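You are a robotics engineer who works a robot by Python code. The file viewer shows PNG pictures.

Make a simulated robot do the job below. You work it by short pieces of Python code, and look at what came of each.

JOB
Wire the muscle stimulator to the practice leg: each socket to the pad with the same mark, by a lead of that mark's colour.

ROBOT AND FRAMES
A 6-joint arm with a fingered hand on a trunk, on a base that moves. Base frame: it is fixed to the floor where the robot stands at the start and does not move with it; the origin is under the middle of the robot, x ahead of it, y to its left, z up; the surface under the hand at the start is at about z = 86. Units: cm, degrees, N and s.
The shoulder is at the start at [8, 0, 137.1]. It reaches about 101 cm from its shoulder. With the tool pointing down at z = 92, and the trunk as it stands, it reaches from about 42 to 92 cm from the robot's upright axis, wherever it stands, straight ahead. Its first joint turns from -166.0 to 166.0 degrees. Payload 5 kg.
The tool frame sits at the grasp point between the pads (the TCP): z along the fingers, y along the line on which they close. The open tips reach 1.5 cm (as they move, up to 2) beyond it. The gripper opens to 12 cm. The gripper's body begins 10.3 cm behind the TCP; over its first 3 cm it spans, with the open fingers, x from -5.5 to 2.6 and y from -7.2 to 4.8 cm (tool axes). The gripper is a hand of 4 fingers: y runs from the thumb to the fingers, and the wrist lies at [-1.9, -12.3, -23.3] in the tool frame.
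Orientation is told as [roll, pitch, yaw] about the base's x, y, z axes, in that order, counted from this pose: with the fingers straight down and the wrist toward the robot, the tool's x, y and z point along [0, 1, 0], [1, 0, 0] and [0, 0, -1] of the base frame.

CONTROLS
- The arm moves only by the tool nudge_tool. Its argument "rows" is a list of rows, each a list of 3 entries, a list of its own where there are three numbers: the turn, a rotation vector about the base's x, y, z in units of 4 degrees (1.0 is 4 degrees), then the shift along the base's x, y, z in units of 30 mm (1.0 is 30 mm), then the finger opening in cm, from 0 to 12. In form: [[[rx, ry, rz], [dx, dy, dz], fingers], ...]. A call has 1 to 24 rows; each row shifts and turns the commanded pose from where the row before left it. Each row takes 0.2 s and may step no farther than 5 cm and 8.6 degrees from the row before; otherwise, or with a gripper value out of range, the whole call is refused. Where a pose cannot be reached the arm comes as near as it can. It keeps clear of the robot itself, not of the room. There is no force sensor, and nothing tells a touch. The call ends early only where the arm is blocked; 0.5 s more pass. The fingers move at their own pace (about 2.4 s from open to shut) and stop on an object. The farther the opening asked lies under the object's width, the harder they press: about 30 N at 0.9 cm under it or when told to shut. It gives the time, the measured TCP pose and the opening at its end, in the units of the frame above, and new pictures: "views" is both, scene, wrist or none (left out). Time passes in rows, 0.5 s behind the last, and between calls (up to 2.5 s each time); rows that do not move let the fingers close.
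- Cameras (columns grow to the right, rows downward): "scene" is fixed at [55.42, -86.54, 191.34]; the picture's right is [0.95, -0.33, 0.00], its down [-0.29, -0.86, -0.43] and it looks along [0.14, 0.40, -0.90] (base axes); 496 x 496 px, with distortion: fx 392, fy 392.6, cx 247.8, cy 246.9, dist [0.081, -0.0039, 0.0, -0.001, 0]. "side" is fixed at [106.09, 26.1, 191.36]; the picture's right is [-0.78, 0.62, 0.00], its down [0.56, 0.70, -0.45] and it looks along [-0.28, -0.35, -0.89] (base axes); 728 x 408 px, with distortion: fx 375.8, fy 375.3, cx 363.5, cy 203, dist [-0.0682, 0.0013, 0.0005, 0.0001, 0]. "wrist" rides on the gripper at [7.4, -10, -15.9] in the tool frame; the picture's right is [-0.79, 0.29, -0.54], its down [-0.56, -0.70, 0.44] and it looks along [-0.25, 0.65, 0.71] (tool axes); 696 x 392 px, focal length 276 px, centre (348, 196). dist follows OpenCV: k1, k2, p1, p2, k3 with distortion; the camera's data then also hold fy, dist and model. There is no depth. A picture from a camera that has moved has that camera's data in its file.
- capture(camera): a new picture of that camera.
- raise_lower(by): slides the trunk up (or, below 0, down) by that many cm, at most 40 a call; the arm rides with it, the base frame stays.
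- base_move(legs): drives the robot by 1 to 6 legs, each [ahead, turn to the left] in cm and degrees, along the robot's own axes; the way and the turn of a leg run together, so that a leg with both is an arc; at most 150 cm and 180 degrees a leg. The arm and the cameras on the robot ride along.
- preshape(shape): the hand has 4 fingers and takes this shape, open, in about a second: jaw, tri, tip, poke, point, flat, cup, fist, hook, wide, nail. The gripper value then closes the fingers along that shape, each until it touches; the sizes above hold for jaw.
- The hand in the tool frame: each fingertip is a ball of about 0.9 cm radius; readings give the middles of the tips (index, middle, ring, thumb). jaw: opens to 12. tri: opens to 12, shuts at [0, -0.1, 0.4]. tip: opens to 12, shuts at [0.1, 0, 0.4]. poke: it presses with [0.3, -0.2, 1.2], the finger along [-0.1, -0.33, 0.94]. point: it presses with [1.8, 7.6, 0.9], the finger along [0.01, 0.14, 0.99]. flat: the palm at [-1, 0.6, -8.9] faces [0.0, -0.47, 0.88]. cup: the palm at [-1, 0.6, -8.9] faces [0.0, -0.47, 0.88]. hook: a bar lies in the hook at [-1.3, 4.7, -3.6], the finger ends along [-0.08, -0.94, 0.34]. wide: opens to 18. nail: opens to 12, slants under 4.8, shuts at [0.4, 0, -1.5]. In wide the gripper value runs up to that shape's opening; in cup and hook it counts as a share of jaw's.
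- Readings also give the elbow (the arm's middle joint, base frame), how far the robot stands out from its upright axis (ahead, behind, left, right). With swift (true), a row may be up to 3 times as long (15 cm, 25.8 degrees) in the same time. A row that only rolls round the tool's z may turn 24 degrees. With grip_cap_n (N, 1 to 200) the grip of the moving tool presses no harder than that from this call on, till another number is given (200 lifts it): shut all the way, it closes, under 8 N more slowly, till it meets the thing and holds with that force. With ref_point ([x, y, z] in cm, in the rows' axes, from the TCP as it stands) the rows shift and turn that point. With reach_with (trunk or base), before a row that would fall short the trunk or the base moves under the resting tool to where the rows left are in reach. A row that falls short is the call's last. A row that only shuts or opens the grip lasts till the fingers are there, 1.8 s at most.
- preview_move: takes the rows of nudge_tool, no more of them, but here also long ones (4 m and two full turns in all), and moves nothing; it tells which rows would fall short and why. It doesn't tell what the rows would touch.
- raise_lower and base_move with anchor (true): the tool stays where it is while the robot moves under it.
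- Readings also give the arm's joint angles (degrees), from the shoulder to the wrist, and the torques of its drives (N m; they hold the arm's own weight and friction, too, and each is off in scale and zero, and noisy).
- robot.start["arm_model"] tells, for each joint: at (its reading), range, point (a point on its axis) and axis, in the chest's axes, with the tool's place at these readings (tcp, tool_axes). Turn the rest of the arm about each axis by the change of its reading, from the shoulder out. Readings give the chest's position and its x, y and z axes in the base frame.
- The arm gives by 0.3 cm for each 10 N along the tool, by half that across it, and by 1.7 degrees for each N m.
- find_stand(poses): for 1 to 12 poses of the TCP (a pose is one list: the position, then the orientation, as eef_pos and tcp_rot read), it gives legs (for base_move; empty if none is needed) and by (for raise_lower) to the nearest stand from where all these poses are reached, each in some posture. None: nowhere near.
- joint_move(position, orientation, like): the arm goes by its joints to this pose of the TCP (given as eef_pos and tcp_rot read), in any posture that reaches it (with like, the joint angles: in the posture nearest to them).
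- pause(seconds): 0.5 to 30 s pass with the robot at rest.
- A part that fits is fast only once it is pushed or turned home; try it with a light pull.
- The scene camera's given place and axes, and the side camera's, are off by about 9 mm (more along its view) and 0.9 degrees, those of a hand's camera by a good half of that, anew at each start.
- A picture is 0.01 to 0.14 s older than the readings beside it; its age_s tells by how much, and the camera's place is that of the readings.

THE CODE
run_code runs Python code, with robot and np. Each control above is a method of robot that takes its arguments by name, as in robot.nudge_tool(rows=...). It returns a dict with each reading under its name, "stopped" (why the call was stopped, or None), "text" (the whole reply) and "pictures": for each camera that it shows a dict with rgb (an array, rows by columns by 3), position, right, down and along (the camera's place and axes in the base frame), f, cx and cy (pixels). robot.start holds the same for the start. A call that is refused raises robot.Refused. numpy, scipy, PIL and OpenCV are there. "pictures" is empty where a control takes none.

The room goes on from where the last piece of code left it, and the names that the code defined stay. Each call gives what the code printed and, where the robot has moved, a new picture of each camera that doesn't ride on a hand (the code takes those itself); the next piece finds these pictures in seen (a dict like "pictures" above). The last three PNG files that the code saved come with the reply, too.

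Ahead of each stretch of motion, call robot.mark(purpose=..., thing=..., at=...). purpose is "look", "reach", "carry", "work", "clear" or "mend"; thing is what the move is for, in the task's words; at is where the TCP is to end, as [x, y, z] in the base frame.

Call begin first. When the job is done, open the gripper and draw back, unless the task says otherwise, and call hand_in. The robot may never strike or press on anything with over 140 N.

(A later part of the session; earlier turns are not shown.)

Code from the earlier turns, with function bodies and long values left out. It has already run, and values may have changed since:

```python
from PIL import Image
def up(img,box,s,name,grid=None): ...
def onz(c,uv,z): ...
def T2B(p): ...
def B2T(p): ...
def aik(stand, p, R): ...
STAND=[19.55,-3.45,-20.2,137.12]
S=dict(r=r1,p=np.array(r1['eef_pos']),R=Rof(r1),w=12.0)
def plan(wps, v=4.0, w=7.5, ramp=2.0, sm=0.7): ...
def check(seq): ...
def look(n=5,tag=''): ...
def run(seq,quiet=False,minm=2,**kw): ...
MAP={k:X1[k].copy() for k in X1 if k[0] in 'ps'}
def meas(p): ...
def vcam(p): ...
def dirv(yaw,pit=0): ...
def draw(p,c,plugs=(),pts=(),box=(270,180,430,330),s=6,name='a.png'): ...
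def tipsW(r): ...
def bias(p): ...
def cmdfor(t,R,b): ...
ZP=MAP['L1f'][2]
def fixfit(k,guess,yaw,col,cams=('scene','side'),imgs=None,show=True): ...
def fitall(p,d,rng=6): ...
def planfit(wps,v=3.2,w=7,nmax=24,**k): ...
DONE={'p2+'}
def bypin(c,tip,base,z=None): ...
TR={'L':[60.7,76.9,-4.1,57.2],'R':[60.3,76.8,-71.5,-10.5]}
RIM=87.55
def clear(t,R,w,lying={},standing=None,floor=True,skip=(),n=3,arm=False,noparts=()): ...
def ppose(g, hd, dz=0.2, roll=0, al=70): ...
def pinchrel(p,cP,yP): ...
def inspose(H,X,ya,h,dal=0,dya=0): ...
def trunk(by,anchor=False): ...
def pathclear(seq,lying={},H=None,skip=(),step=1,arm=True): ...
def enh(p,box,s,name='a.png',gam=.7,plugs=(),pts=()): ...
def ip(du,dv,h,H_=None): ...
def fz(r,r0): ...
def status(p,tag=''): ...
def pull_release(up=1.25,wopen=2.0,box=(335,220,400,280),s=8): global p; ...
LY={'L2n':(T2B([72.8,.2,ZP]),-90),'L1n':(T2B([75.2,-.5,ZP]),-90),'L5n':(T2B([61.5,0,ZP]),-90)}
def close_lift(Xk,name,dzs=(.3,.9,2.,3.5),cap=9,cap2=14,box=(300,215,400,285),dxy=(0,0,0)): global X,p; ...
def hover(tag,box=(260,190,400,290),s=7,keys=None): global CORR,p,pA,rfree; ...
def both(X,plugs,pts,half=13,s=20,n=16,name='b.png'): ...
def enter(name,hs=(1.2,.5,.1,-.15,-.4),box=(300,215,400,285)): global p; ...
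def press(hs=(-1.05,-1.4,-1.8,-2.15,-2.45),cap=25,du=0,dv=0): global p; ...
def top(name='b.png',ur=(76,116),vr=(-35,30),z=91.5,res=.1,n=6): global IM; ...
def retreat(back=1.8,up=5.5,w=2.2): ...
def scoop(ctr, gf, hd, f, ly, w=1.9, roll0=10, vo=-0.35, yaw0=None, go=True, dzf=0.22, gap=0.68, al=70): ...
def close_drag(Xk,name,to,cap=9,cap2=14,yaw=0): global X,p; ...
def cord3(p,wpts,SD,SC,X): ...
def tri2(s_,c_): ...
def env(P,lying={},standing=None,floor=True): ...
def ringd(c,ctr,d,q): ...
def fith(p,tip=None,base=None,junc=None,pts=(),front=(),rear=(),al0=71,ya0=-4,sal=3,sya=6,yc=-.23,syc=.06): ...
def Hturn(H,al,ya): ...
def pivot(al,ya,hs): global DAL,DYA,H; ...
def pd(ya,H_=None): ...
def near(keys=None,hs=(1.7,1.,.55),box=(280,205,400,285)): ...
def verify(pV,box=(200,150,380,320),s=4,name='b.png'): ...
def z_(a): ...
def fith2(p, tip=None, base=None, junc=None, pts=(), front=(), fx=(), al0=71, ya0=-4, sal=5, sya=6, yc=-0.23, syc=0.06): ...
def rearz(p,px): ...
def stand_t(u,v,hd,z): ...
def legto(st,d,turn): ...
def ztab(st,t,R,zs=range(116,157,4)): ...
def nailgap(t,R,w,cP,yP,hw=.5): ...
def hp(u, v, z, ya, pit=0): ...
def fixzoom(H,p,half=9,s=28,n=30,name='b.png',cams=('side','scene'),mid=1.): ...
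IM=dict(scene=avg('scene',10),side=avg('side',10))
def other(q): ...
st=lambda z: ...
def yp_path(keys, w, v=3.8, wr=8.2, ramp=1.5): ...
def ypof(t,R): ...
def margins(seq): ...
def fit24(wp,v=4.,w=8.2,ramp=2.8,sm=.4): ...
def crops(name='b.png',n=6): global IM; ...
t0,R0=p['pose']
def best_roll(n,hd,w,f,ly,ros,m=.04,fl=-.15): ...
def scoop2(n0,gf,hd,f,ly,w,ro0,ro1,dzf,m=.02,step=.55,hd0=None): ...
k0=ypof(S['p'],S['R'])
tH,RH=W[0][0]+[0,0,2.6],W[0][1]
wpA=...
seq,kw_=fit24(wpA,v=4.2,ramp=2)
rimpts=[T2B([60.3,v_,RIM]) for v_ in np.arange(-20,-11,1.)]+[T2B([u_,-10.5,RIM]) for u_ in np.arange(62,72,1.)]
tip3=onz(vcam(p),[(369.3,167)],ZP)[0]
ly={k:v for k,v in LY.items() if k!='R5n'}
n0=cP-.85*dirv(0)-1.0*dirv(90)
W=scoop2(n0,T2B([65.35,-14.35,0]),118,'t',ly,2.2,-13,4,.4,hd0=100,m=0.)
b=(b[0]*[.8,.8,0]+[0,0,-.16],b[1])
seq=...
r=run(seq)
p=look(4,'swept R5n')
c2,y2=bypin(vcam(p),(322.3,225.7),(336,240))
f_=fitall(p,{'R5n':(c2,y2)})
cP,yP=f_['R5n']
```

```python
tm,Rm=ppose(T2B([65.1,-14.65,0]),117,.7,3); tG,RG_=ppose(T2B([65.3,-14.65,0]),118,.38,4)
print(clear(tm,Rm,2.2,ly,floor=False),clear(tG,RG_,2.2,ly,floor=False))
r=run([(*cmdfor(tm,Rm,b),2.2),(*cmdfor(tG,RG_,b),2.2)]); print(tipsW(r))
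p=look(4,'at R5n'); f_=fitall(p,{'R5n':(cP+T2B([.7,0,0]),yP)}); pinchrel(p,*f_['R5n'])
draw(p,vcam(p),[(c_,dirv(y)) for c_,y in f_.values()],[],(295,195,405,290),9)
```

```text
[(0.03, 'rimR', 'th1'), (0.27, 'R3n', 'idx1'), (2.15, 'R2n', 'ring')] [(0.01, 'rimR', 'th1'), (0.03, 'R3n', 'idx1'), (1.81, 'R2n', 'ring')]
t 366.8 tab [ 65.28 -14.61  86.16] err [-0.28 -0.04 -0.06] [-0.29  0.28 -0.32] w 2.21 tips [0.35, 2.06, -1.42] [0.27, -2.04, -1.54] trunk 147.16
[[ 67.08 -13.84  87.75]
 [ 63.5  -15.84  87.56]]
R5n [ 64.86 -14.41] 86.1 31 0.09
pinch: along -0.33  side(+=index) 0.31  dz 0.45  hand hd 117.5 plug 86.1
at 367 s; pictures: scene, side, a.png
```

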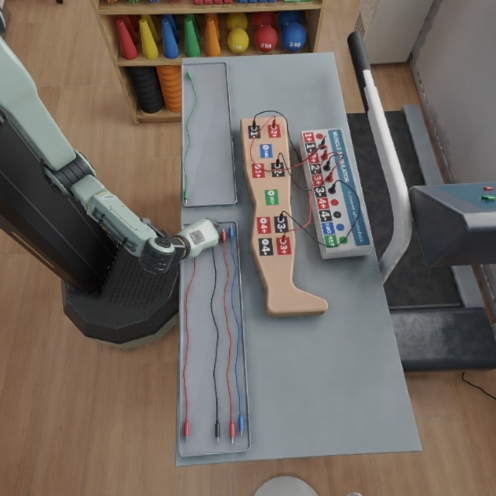

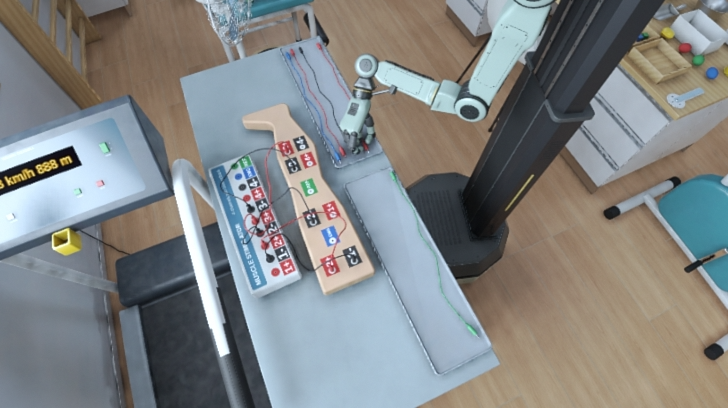

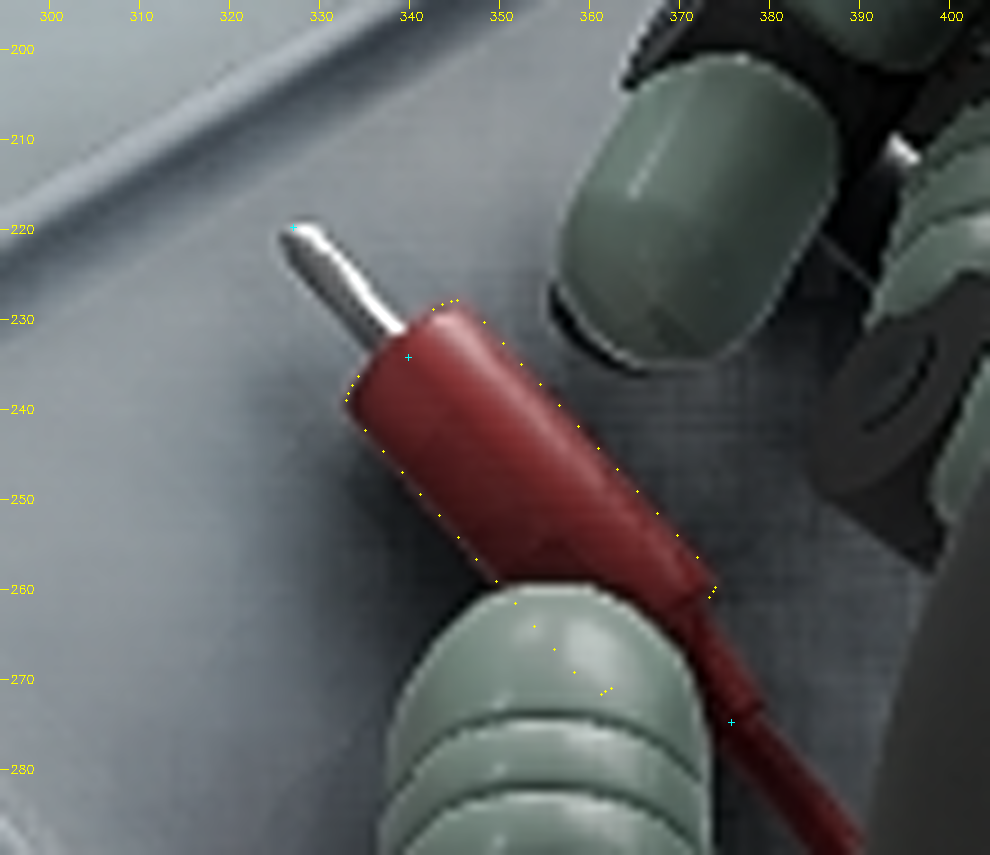

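```python
t2,R2_=ppose(T2B([65.25,-14.7,0]),118,.3,3); del LY['R5n']
r=run([(*cmdfor(t2,R2_,b),0.)]*3,grip_cap_n=9); print(tipsW(r))
if r['width']>.3:
    X=MAP['p4+']; robot.mark(purpose='carry',thing='red lead plug to pad 4+',at=[float(x) for x in X+[0,0,4]])
    p0=S['p'].copy(); R=S['R']; r=run([(p0+[0,0,z]+T2B([0,dv,0]),R,0.) for z,dv in((.3,0),(.9,0),(2,.1),(3.5,.8))],grip_cap_n=14)
p=look(4,'lift R5n'); enh(p,(300,215,400,285),9,gam=.8); top('b.png',ur=(58,116),vr=(-75,30),z=87.3,res=.15)
```

```text
t 368.1 tab [ 65.22 -14.55  86.02] err [-0.26  0.09 -0.12] [ 0.25 -0.11 -0.2 ] w 0.97 tips [0.5, 0.99, -1.69] [0.27, -1.59, -1.77] trunk 147.15
[[ 66.05 -14.24  87.83]
 [ 63.88 -15.64  87.68]]
t 369.6 tab [ 65.25 -13.64  89.45] err [-0.22  0.2  -0.19] [ 0.25 -0.11 -0.2 ] w 0.33 tips [0.62, 1.0, -1.48] [0.31, -1.39, -1.58] trunk 147.15
at 370 s; pictures: scene, side, a.png, b.png
```

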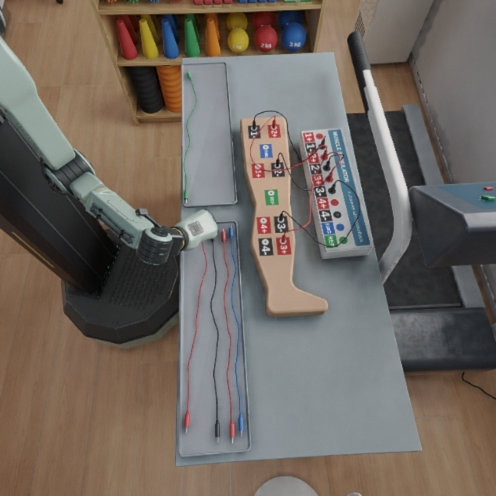

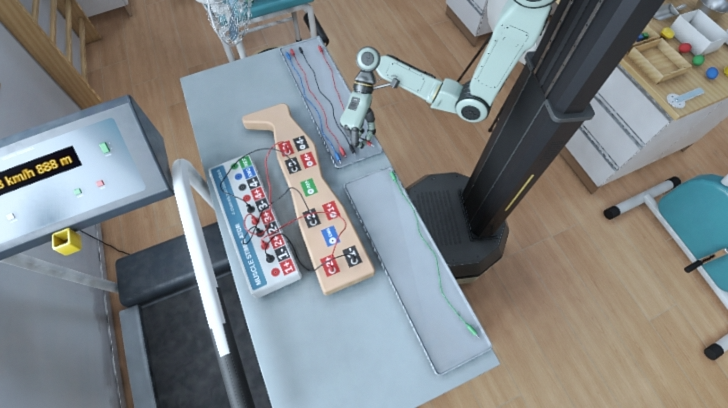

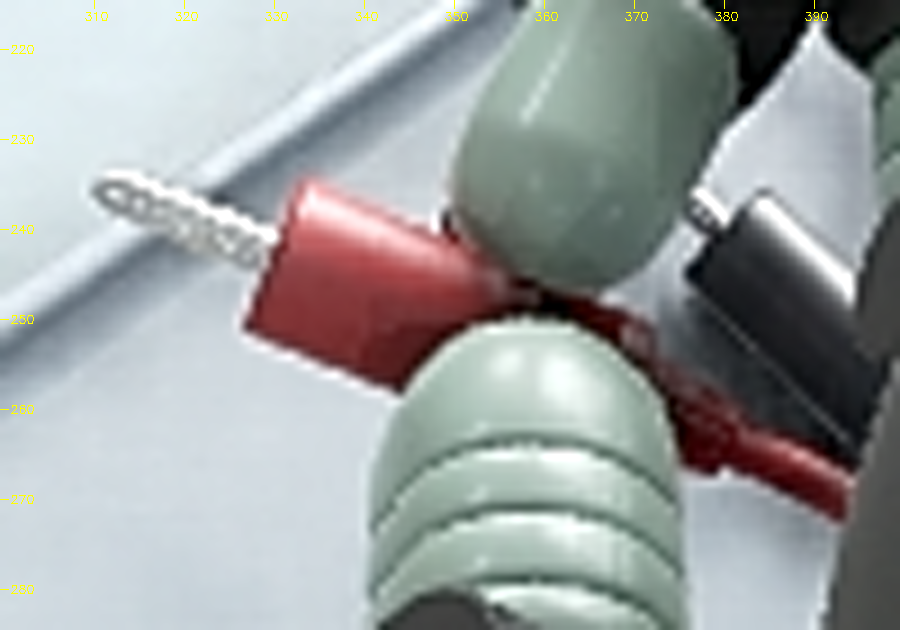

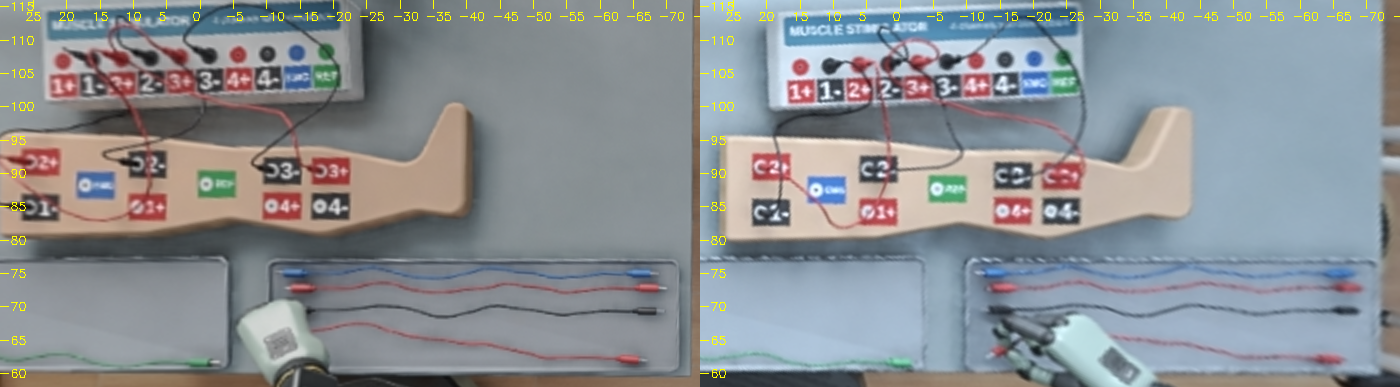

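```python
p['pose']=meas(p); H=fith2(p,tip=(309.5,234.8),base=(329.8,242.7),junc=(381,263.3),pts=[(328,251.7),(335,254.6),(343,257.8),(335,234.6),(345,238.4)],yc=-.27,ya0=-2,al0=70.5,sal=3)
YA=55; DAL=0; DYA=0; b=(T2B([-.25,.15,-.05]),np.eye(3))
wp=[(*hp(71,-4,95.5,30,85),0.),(*hp(75,1.2,98.5,35,68),0.),(*hp(81,-6,104,47,28),0.),ip(0,0,6.5),ip(0,0,2.3)+(.5,)]
seq=planfit(wp,v=3.2,w=7.5); print(check(seq),pathclear(seq,LY),clear(*inspose(H,X,YA,-1.9),.5,LY,arm=True,n=4))
r=run(seq,minm=6); hover('over p4+',box=(240,190,400,290),s=6); top('b.png',ur=(58,116),vr=(-75,30),z=87.3,res=.15)
t0,R0=p['pose']; enh(p,(295,218,395,278),10,name='c.png',gam=.6,plugs=[(t0+R0@H['c'],R0@H['d'])])
```

```text
in hand [ 0.85 -0.38 -0.96 70.44 -1.37] sd [0.06 0.09 0.15 2.66 1.75] tip [ 3.44 -0.44 -0.04] worst 1.6 back 0.61 off 0.41 tip-hole [-21.52   1.77  -0.47] dir [-0.48  0.88  0.01] [ 0.4 -0.1 -0.4  0.2  0.5 -1.  -1.5  1.  -0.1  0.  -0.4 -1.6 -0.   0.1]
(21, 'margin', np.float64(11.5), 'min|q6|', 30, 'maxstep', 13) ((3.53, 'R3n', 'idx1'), 0) [(0.52, 'leg', 'idx1'), (1.66, 'rimR', 'cam'), (2.28, 'table', 'cam'), (3.2, 'p3-', 'idx1')]
t 374.2 tab [ 85.97 -13.27  96.53] err [-0.3   0.1  -0.16] [ 0.17  0.18 -0.29] w 0.35 tips [0.53, 0.88, -1.43] [0.31, -1.43, -1.67] trunk 147.15
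   p3+ [256.12 303.68] [-0.4   0.03] r 0.95 n 39 rms 0.016 con 76
   p3- [289.53 222.07] [-0.34 -0.05] r 0.98 n 38 rms 0.020 con 89
   p4+ [277.14 222.64] [-0.18 -0.05] r 0.96 n 48 rms 0.010 con 141
   p4- [233.44 328.25] [-0.22 -0.01] r 0.96 n 48 rms 0.006 con 161
   pREF [331.36 110.28] [-0.21 -0.12] r 0.94 n 48 rms 0.017 con 106
Traceback (most recent call last):
  File "code243", line 5, in <module>
    r=run(seq,minm=6); hover('over p4+',box=(240,190,400,290),s=6); top('b.png',ur=(58,116),vr=(-75,30),z=87.3,res=.15)
                       ~~~~~^^^^^^^^^^^^^^^^^^^^^^^^^^^^^^^^^^^^^^
  File "code131", line 10, in hover
    p=look(2); p=look(8,tag); o={k:v for k,v in detect(p,vcam(p)).items() if k not in DONE and (keys is None or k in keys)}
                                                ~~~~~~^^^^^^^^^^^
  File "code13", line 39, in detect
    f=fitdisc(p,c,X,k[0],search)
  File "code13", line 13, in fitdisc
    r0=RAD[kind]; rs=.04; im,g=rect(p,c,X,r0+search+.5,rs); F=im.min(2) if kind=='p' else -im.min(2)
       ~~~^^^^^^
KeyError: 'R'
at 374 s; pictures: scene, side
```

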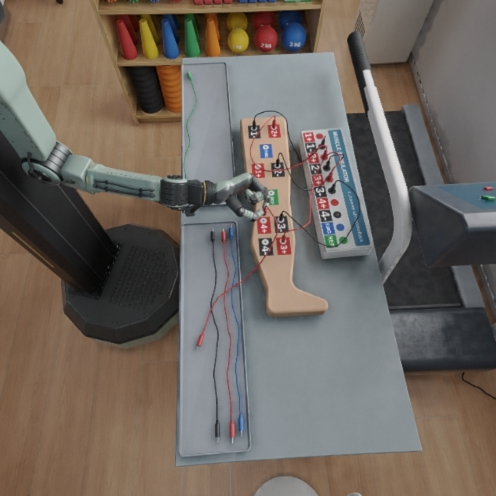

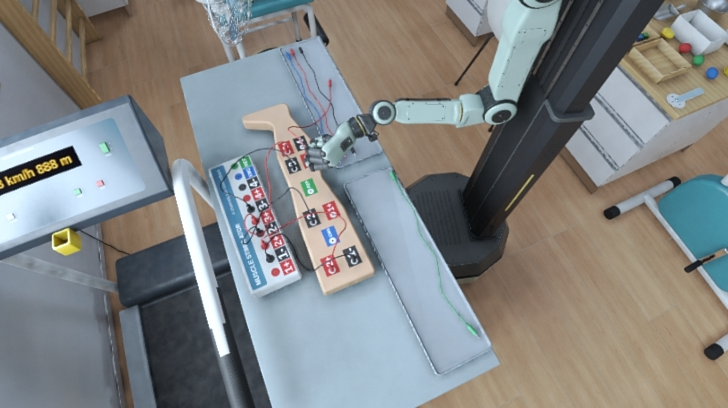

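```python
print(list(MAP))
for k in [k for k in MAP if k[0] not in 'ps']: del MAP[k]
hover('over p4+',box=(240,190,400,290),s=6); top('b.png',ur=(58,116),vr=(-75,30),z=87.3,res=.15)
t0,R0=p['pose']; enh(p,(295,218,395,278),10,name='c.png',gam=.6,plugs=[(t0+R0@H['c'],R0@H['d'])])
```

```text
['p1+', 'p1-', 'p2+', 'p2-', 'p3+', 'p3-', 'p4+', 'p4-', 'pEMG', 'pREF', 's1+', 's1-', 's2+', 's2-', 's3+', 's3-', 's4+', 's4-', 'sEMG', 'sREF', 'L1f', 'L1n', 'L2f', 'L2n', 'L3f', 'L3n', 'L4f', 'L4n', 'L5f', 'L5n', 'R1f', 'R1n', 'R2f', 'R2n', 'R3f', 'R3n', 'R4f', 'R4n', 'R5f', 'R5n']
   p3+ [256.12 303.68] [-0.4   0.03] r 0.95 n 39 rms 0.016 con 72
   p3- [289.53 222.07] [-0.33 -0.05] r 0.98 n 38 rms 0.020 con 84
   p4+ [277.14 222.64] [-0.18 -0.05] r 0.96 n 48 rms 0.009 con 133
   p4- [233.44 328.25] [-0.22 -0.01] r 0.96 n 48 rms 0.007 con 153
   pREF [331.36 110.28] [-0.21 -0.12] r 0.94 n 48 rms 0.017 con 100
pnp ['p4+', 'p4-', 'pREF'] [0.08 0.07 0.02] res 0.4
tip-hole [-0.05  0.05  2.26] bias [-0.29  0.18 -0.09]
at 374 s; pictures: a.png, b.png, c.png
```

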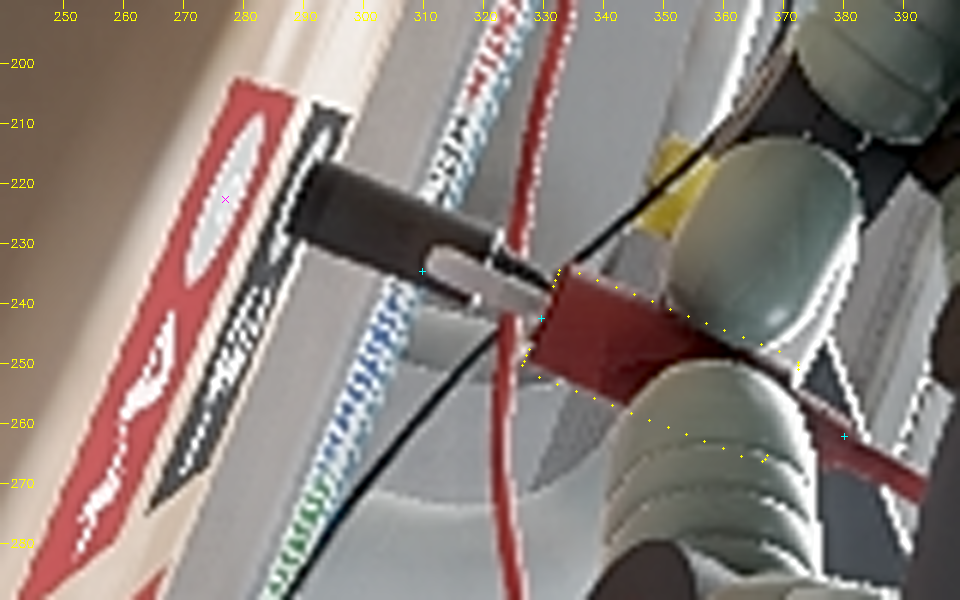

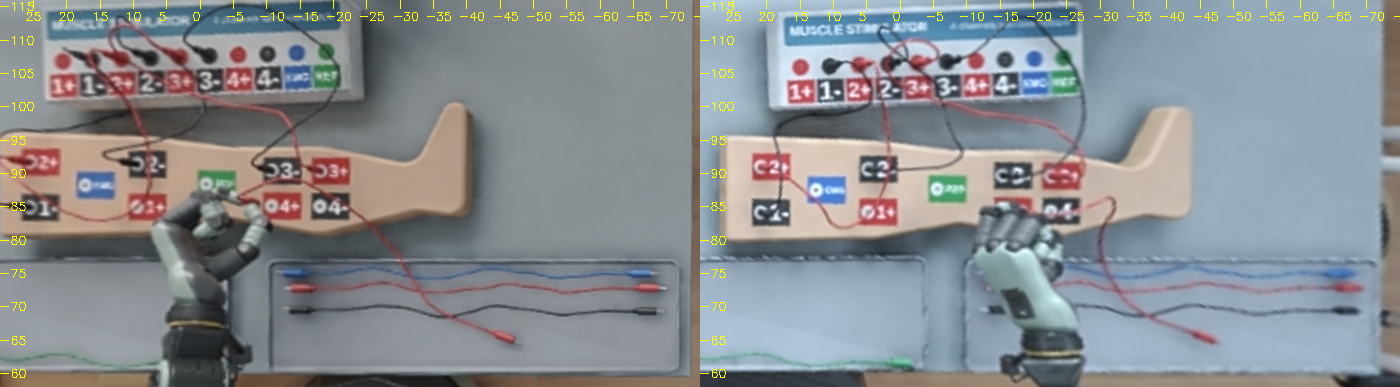

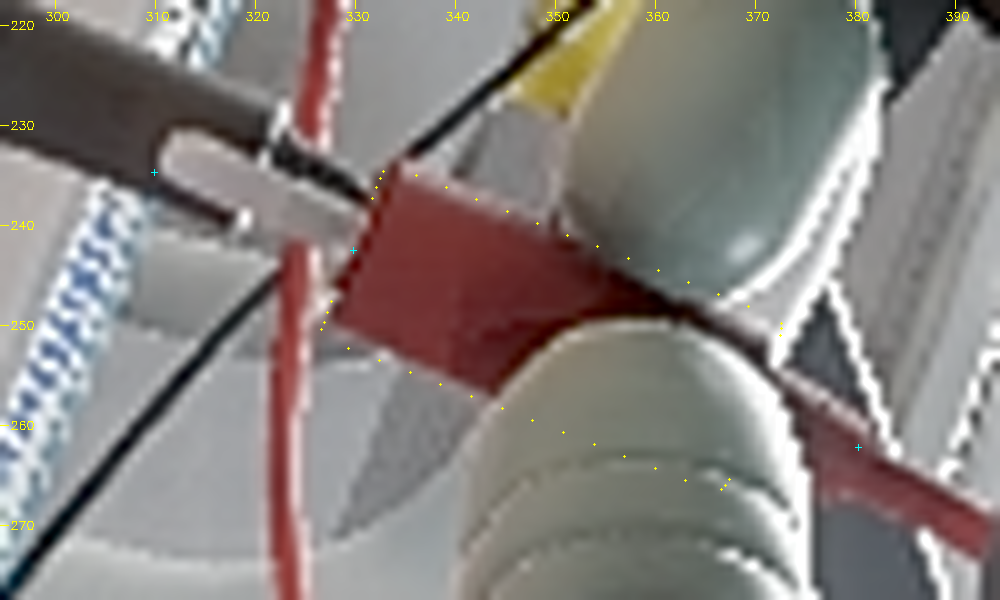

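```python
kw=dict(tip=(310.5,232.2),base=(330.4,241.2),junc=(380.3,264),pts=[(328,249.9),(335,253.2),(343,256.8),(336,234),(345,238.2)],yc=-.3,ya0=0,al0=72,sal=2)
H=fith2(p,**kw); fixzoom(H,p)
enh(p,(303,222,350,258),22,name='a.png',gam=.6)
```

```text
in hand [ 0.82 -0.29 -0.87 71.54  1.56] sd [0.04 0.06 0.11 1.98 1.44] tip [ 3.43 -0.22  0.  ] worst 1.4 back 0.60 off 0.50 tip-hole [0.13 0.2  2.26] dir [ 0.01  0.06 -1.  ] [ 0.9  0.5  0.7 -1.  -1.4 -1.3 -0.8  1.3  0.3 -0.3 -0.2 -0.1 -0.2  0.3]
at 374 s; pictures: b.png, a.png
```

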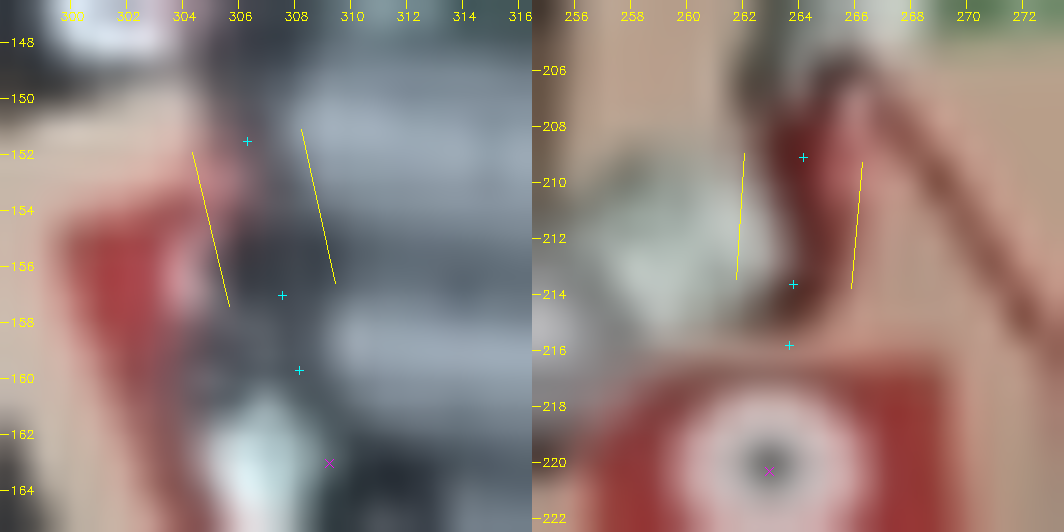

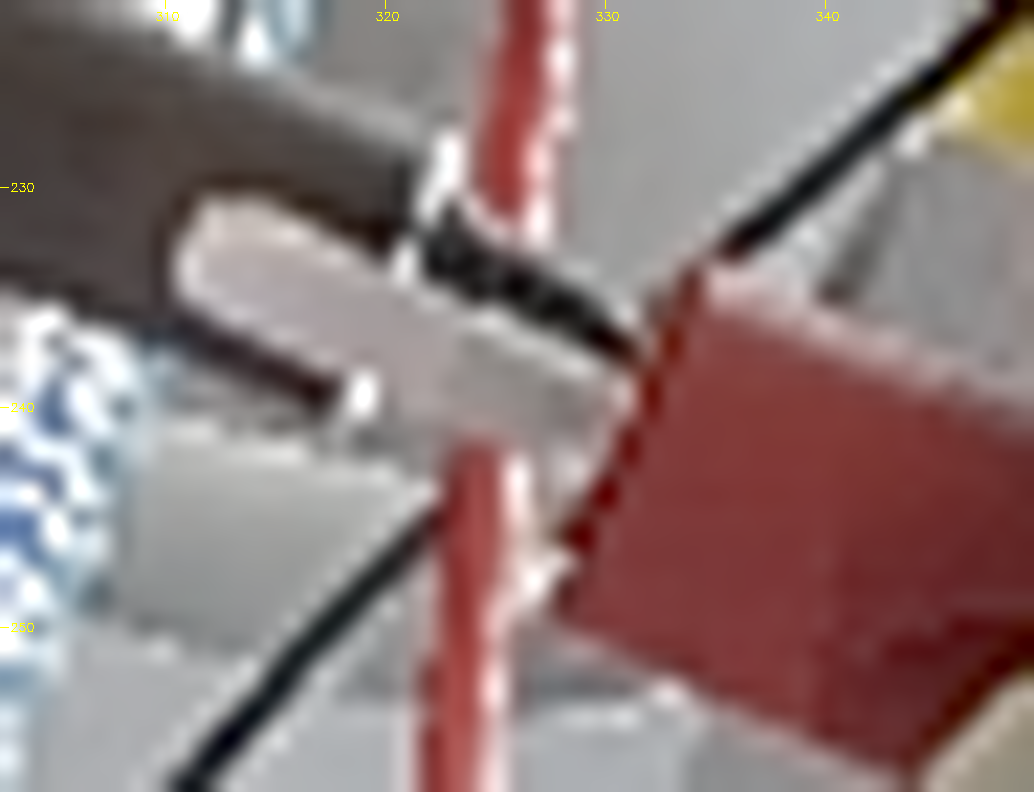

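```python
kw.update(yc=-.315); H=fith2(p,**kw); b=bias(p); DYA=-3; DAL=.5
enter('red lead plug into pad 4+',hs=(1.6,.85,.3,-.05,-.3,-.5))
```

```text
in hand [ 0.83 -0.3  -0.89 71.52  1.55] sd [0.04 0.06 0.11 1.98 1.43] tip [ 3.44 -0.23 -0.02] worst 1.4 back 0.60 off 0.48 tip-hole [0.1  0.2  2.26] dir [ 0.01  0.06 -1.  ] [ 0.9  0.6  0.7 -1.1 -1.4 -1.2 -0.8  1.2  0.3 -0.3 -0.3 -0.1 -0.2  0.3]
(6, 'margin', np.float64(35.7), 'min|q6|', 27, 'maxstep', 2) [(0.52, 'leg', 'idx1'), (1.54, 'rimR', 'cam'), (2.09, 'table', 'cam')]
t 375.8 tab [ 85.94 -13.39  93.87] err [-0.2   0.15 -0.08] [-0.04  0.25  0.04] w 0.34 tips [0.46, 0.97, -1.33] [0.31, -1.43, -1.67] trunk 147.16
 tip-hole [ 0.13  0.06 -0.47] F [-1.3 -0.   3.5] w 0.34 slip [4.23 1.35]
rear [-0.24  0.25]
at 376 s; pictures: scene, side, a.png
```

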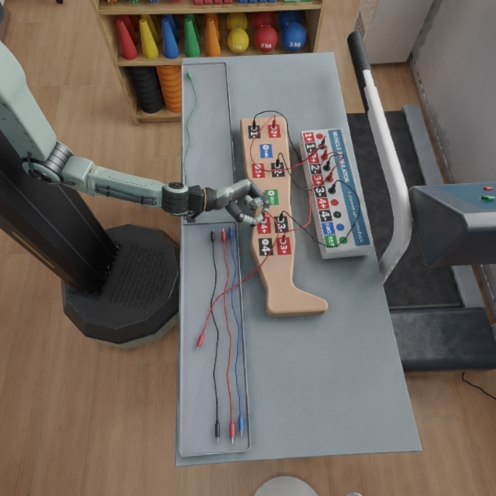

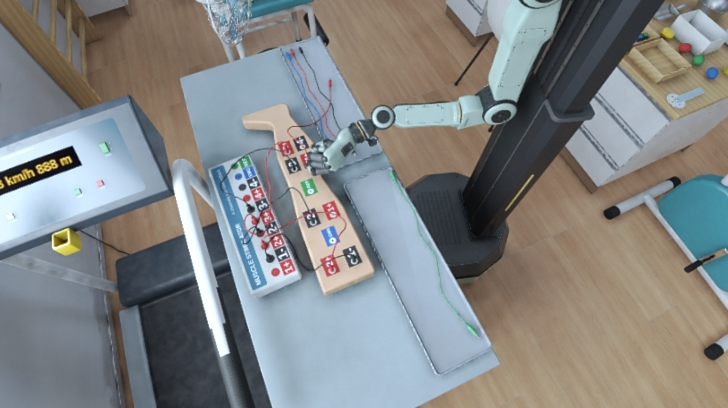

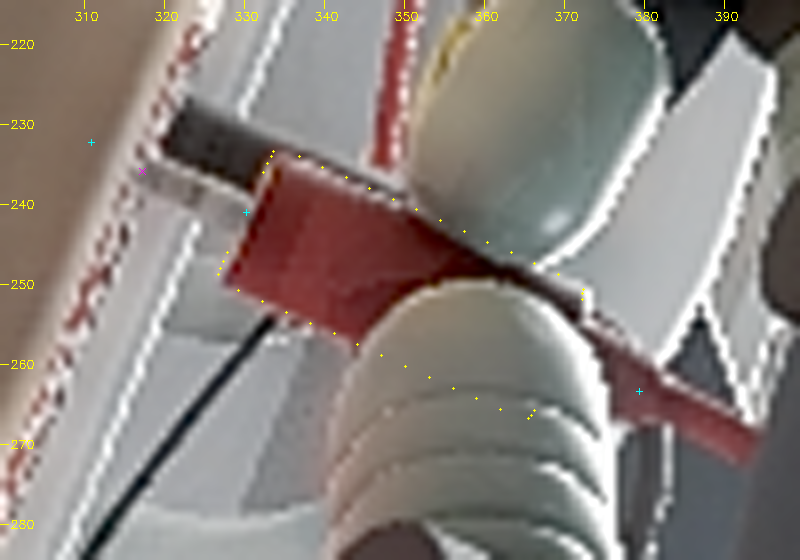

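```python
press(hs=(-.85,-1.25,-1.7,-2.1,-2.45),cap=25)
```

```text
t 377.3 tab [ 86.01 -13.36  92.66] err [-0.13  0.18  0.66] [ 0.08 -0.45 -0.28] w 0.17 tips [0.56, 1.08, -1.38] [0.06, -1.31, -1.65] trunk 147.12
 tip-hole [ 0.18  0.1  -1.62] F [-5.5  2.9 20. ] w 0.17 slip [6.97 5.36]
at 377 s; pictures: scene, side, a.png
```

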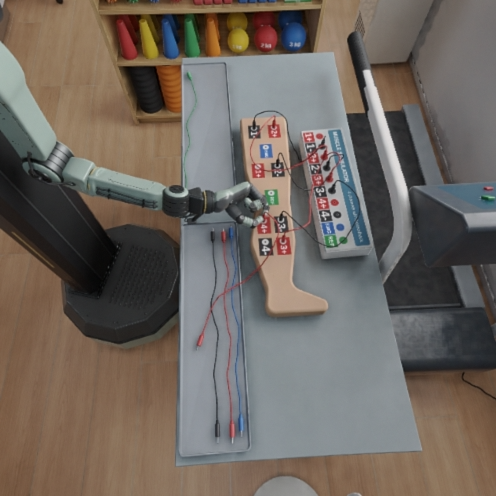

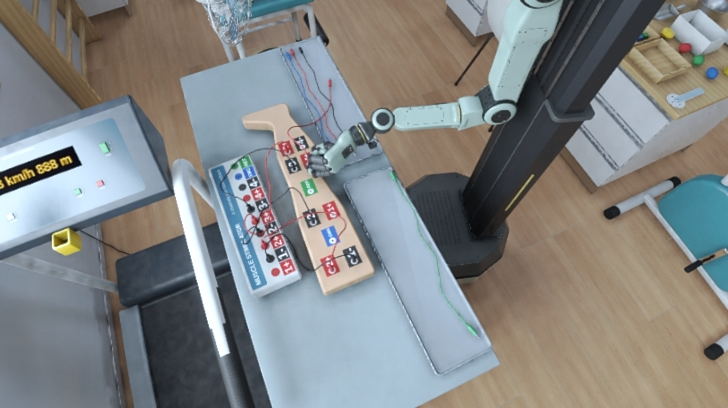

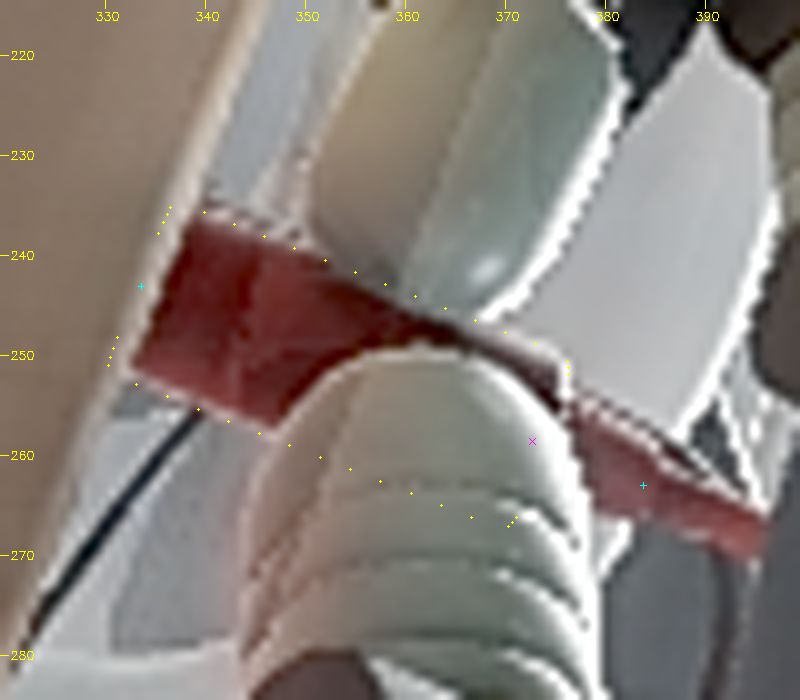

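```python
pull_release(up=1.12,box=(325,220,400,280)); DONE.add('p4+')
seq=plan(retreat(),v=3); r=run(seq); pV=look(4,'verify p4+'); verify(pV,box=(200,150,400,330),s=5,name='c.png')
top('b.png',ur=(58,100),vr=(-56,0),z=87.3,res=.08,n=10); cP,yP=fixfit('R5f',T2B([65.2,-45.8,ZP]),-108,'red',imgs=IM)
```

```text
t 378.1 tab [ 85.9  -13.32  92.66] err [-0.24  0.23 -0.46] [ 0.26  0.16 -0.06] w 0.12 tips [0.56, 1.03, -1.33] [0.18, -1.31, -1.6] trunk 147.12
pull F [ 0.6 -0.8 -4.1] rise 0.00
t 379.0 tab [ 85.98 -13.3   92.74] err [-0.16  0.25 -0.08] [ 0.2   0.08 -0.06] w 0.54 tips [0.55, 1.21, -1.31] [0.06, -1.65, -1.6] trunk 147.15
t 381.0 tab [ 84.46 -12.27  98.18] err [-0.21  0.25 -0.14] [ 0.12  0.14 -0.06] w 2.2 tips [0.41, 2.02, -1.46] [0.39, -2.17, -1.63] trunk 147.1
R5f scene [ 65.53 -45.59] -109.3 0.7
R5f side [ 65.52 -45.74] -111.4 0.55
at 381 s; pictures: scene, side, a.png, c.png, b.png
```

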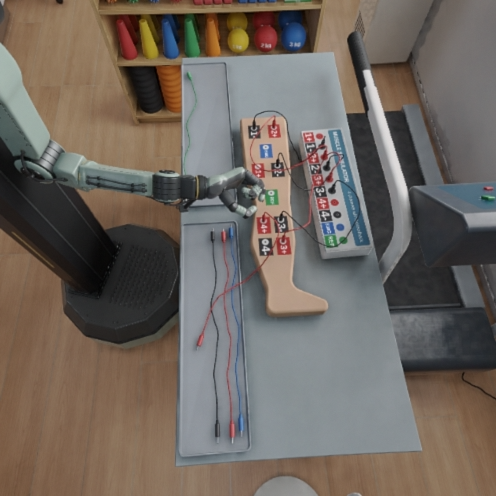

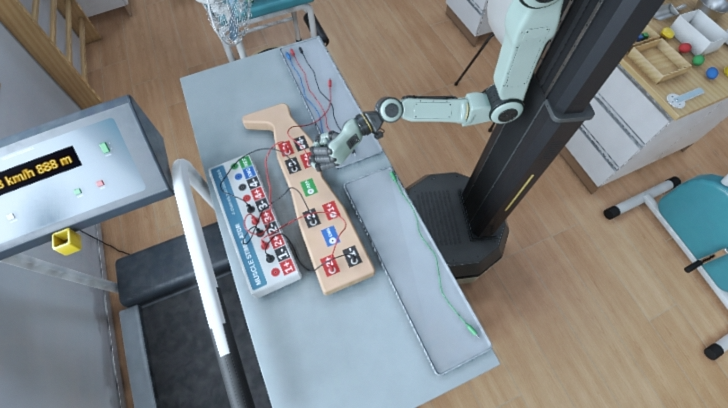

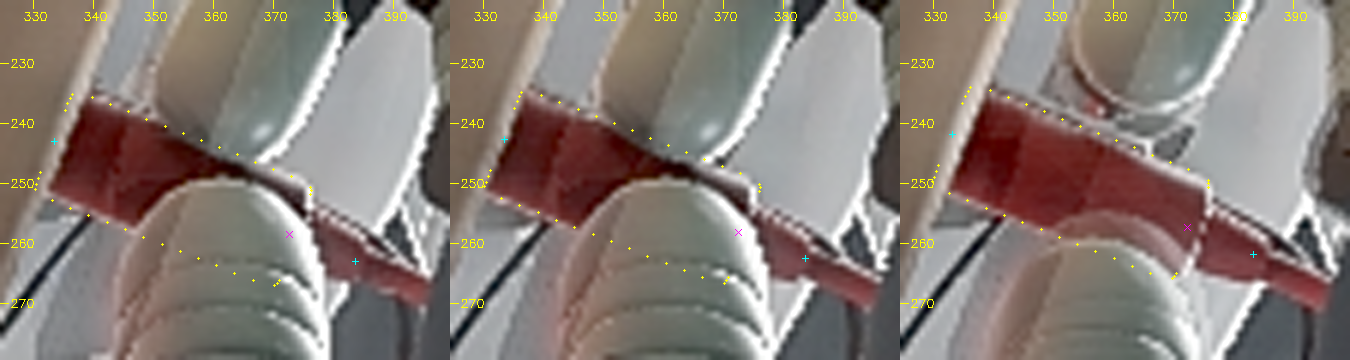

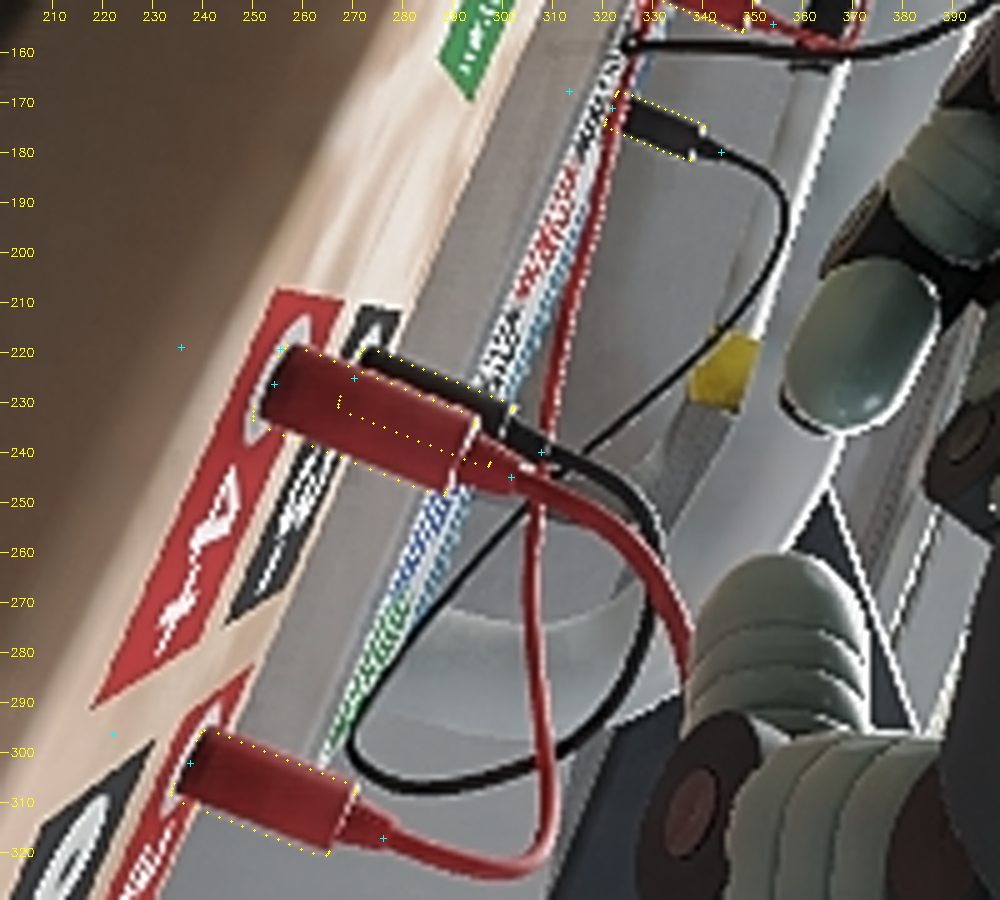

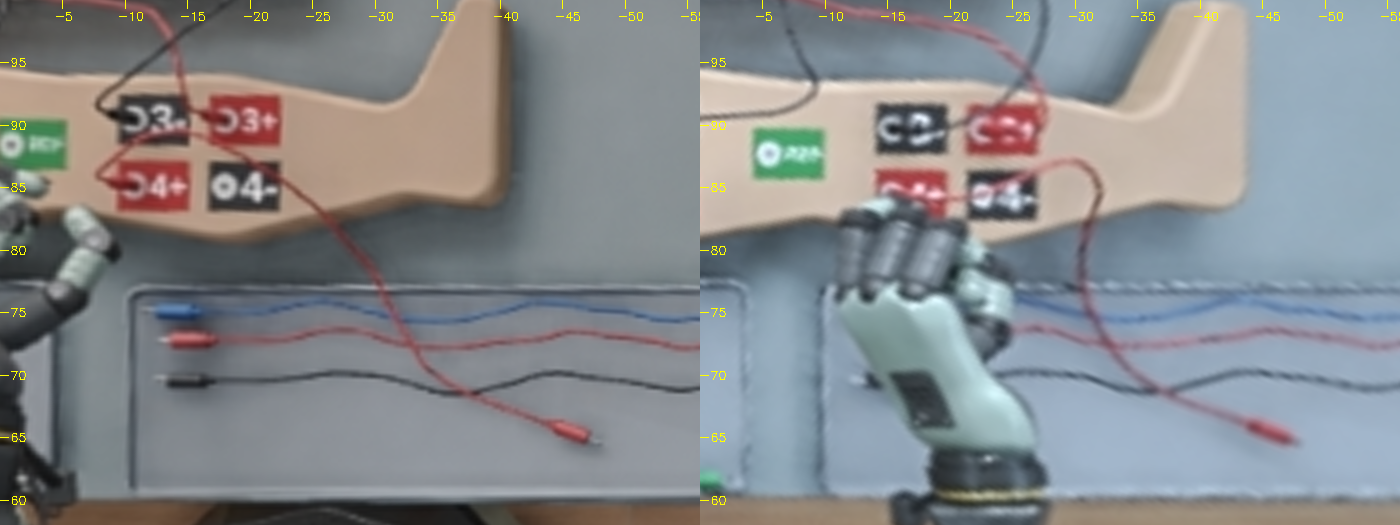

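```python
cP=cP+T2B([.4,0,0]); LY['R5f']=(cP,yP)
robot.mark(purpose='reach',thing='far plug of the red lead 4+',at=[float(x) for x in ppose(cP,-95)[0]])
r=trunk(4)
tH,RH=ppose(cP-.55*dirv(yP),-94,3.2); k0=ypof(S['p'],S['R']); k1=list(ypof(tH,RH)); k1[3]-=360 if k1[3]>0 else 0; print(np.round(k0,1),np.round(k1,1))
wpA=yp_path([k0,(80.5,-17,107,10,43),(74,-28,105,-70,70),(68.3,-40,97,-145,84),k1],2.1); wpA[-1]=(tH,RH,2.1)
seq,kw_=fit24(wpA); print(check(seq),pathclear(seq,LY))
r=run(seq,minm=5,**kw_); p=look(2); p=look(8,'R5f hover'); print(r['joint angles'])
f_=fitall(p,{'R5f':LY['R5f']})
draw(p,vcam(p),[(c_,dirv(y)) for c_,y in f_.values()],[],(270,200,410,320),7)
```

```text
t 382.0 trunk 150.97 tab [ 84.47 -12.39 102.1 ] err [-0.2   0.12 -0.22] w 2.2 None
[ 83.3 -11.7 102.5  55.2  -0.7] [  66.1  -45.2   90.5 -180.    90.5]
rows 24 max deg, cm [12.4  2.9]
(24, 'margin', np.float64(7.2), 'min|q6|', 32, 'maxstep', 21) ((2.11, 'R5f', 'idx1'), 23)
t 387.5 tab [ 65.66 -45.11  88.79] err [-0.36  0.22 -0.08] [-0.1   0.01 -0.1 ] w 2.2 tips [0.41, 2.02, -1.46] [0.39, -2.17, -1.63] trunk 150.97
[19.6, 31.7, 0.0, 50.5, -35.1, -104.7, 151.8]
R5f [ 65.74 -45.75] -110.4 24 0.16
at 388 s; pictures: scene, side, a.png
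```

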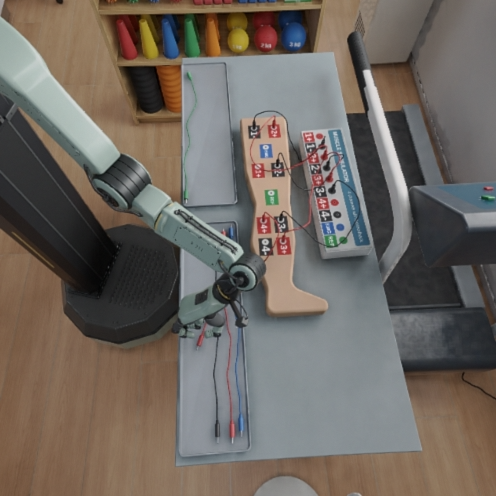

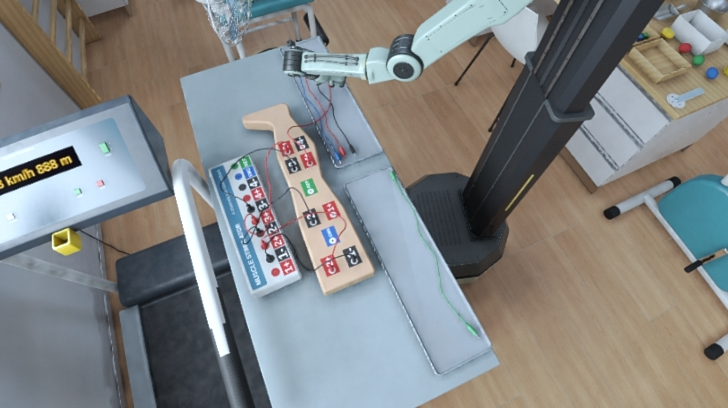

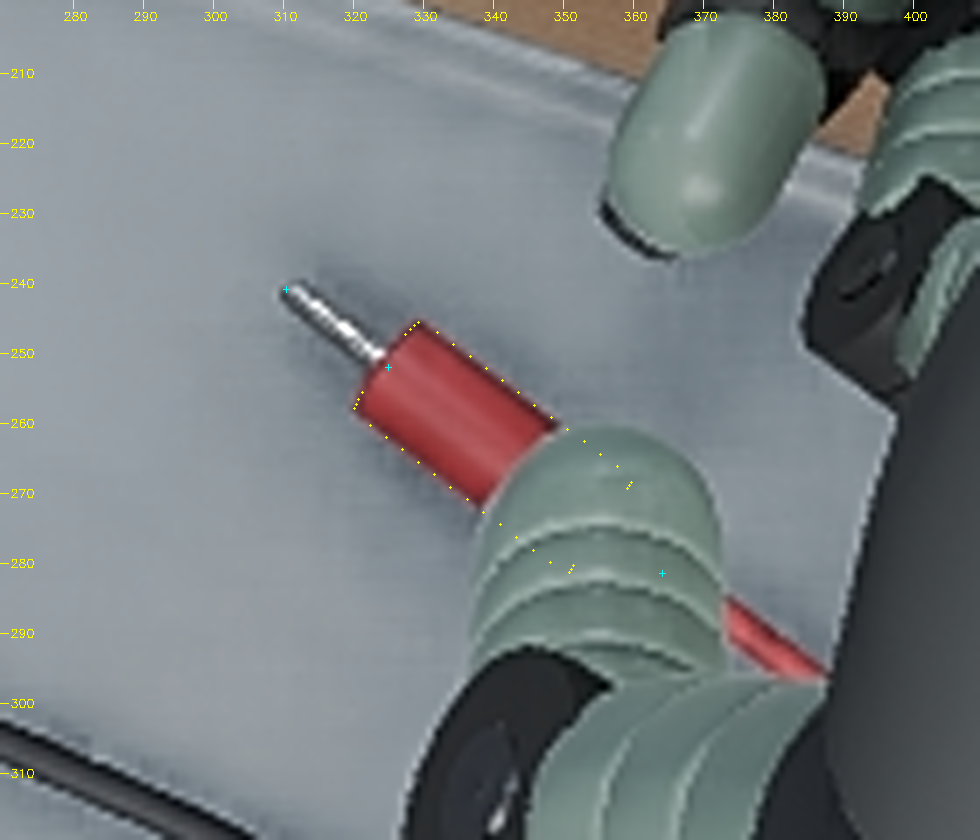

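```python
def goto_pinch(k,hd,back=.55,dz=.22,w=2.15,roll=0,sd=0,zb=-.08,al=70):
    global p,b,f_,cP,yP
    cP,yP=f_[k]; LY[k]=(cP,yP)
    tG,RG_=ppose(cP-back*dirv(yP)+sd*dirv(hd-90),hd,dz,roll,al); b=bias(p); print(B2T(b[0]),clear(tG,RG_,w,LY,n=4),nailgap(tG,RG_,w,cP,yP),aik(STAND,tG,RG_).round())
    b=(b[0]*[.9,.9,0]+[0,0,zb],b[1])
    seq=plan([(*cmdfor(tG+[0,0,1.2],RG_,b),w),(*cmdfor(tG,RG_,b),w,.35)],v=2,ramp=1,sm=.3); r=run(seq); print(tipsW(r))
    p=look(4,'at '+k); f_=fitall(p,{k:LY[k]}); pinchrel(p,*f_[k])
    draw(p,vcam(p),[(c_,dirv(y)) for c_,y in f_.values()],[],(295,200,405,290),9)
goto_pinch('R5f',-96,w=2.2)
```

```text
[-0.35  0.18 -0.09] [(-0.26, 'table', 'idx1'), (0.32, 'R5f', 'th1'), (0.44, 'rimR', 'idx2'), (10.61, 'leg', 'wrist')] [np.float64(0.47), np.float64(0.45)] [ 20.  36.  38. -33. -99. 158.]
t 388.6 tab [ 65.94 -45.48  86.  ] err [-0.21  0.1   0.03] [-0.2  -0.05 -0.14] w 2.2 tips [0.41, 2.02, -1.46] [0.3, -2.08, -1.76] trunk 151.15
[[ 63.94 -45.16  87.51]
 [ 68.04 -45.38  87.76]]
R5f [ 65.77 -45.73] -110.5 37 0.19
pinch: along -0.48  side(+=index) -0.02  dz 0.33  hand hd 264.1 plug -110.5
at 389 s; pictures: scene, side, a.png
```

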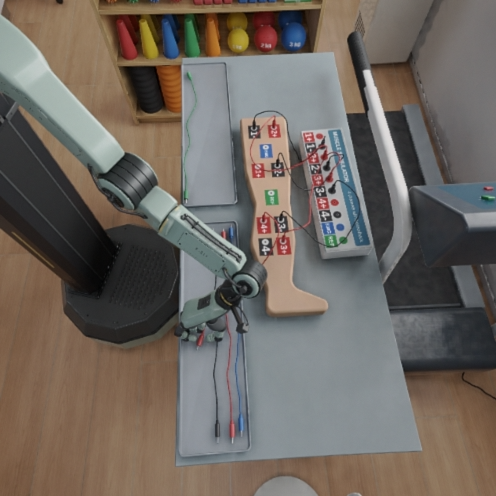

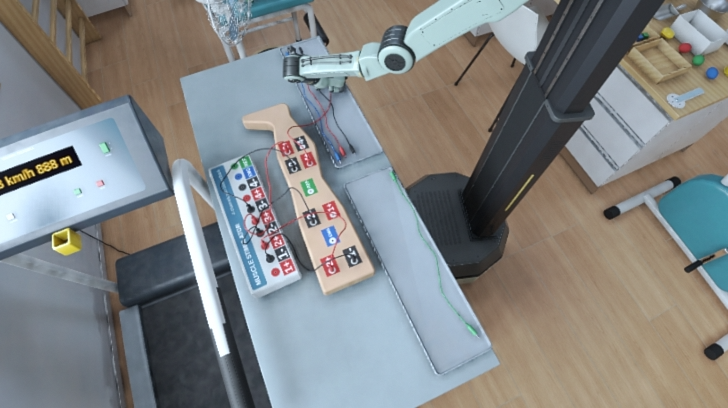

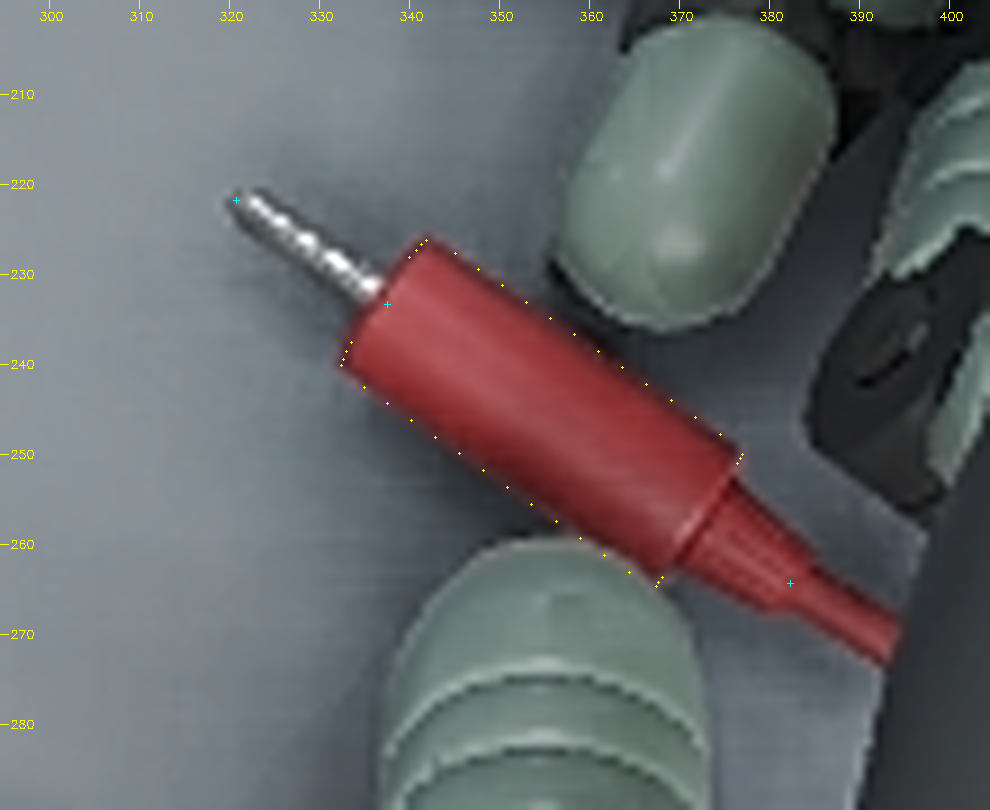

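```python
del LY['R5f']; close_lift('s4+','far plug of the red lead to socket 4+',dzs=(.3,.9,2.,3.2),dxy=(.3,.6,0))
```

```text
t 390.3 tab [ 65.89 -45.48  85.84] err [-0.26  0.1  -0.13] [-0.1  -0.06 -0.14] w 0.63 tips [0.52, 1.01, -1.44] [0.33, -1.54, -1.82] trunk 151.14
[87.37 87.67]
t 391.6 tab [ 66.32 -45.03  88.96] err [-0.12 -0.05 -0.21] [-0.09  0.04 -0.04] w 0.54 tips [0.57, 0.95, -1.41] [0.32, -1.39, -1.69] trunk 151.14
at 392 s; pictures: scene, side, a.png
```

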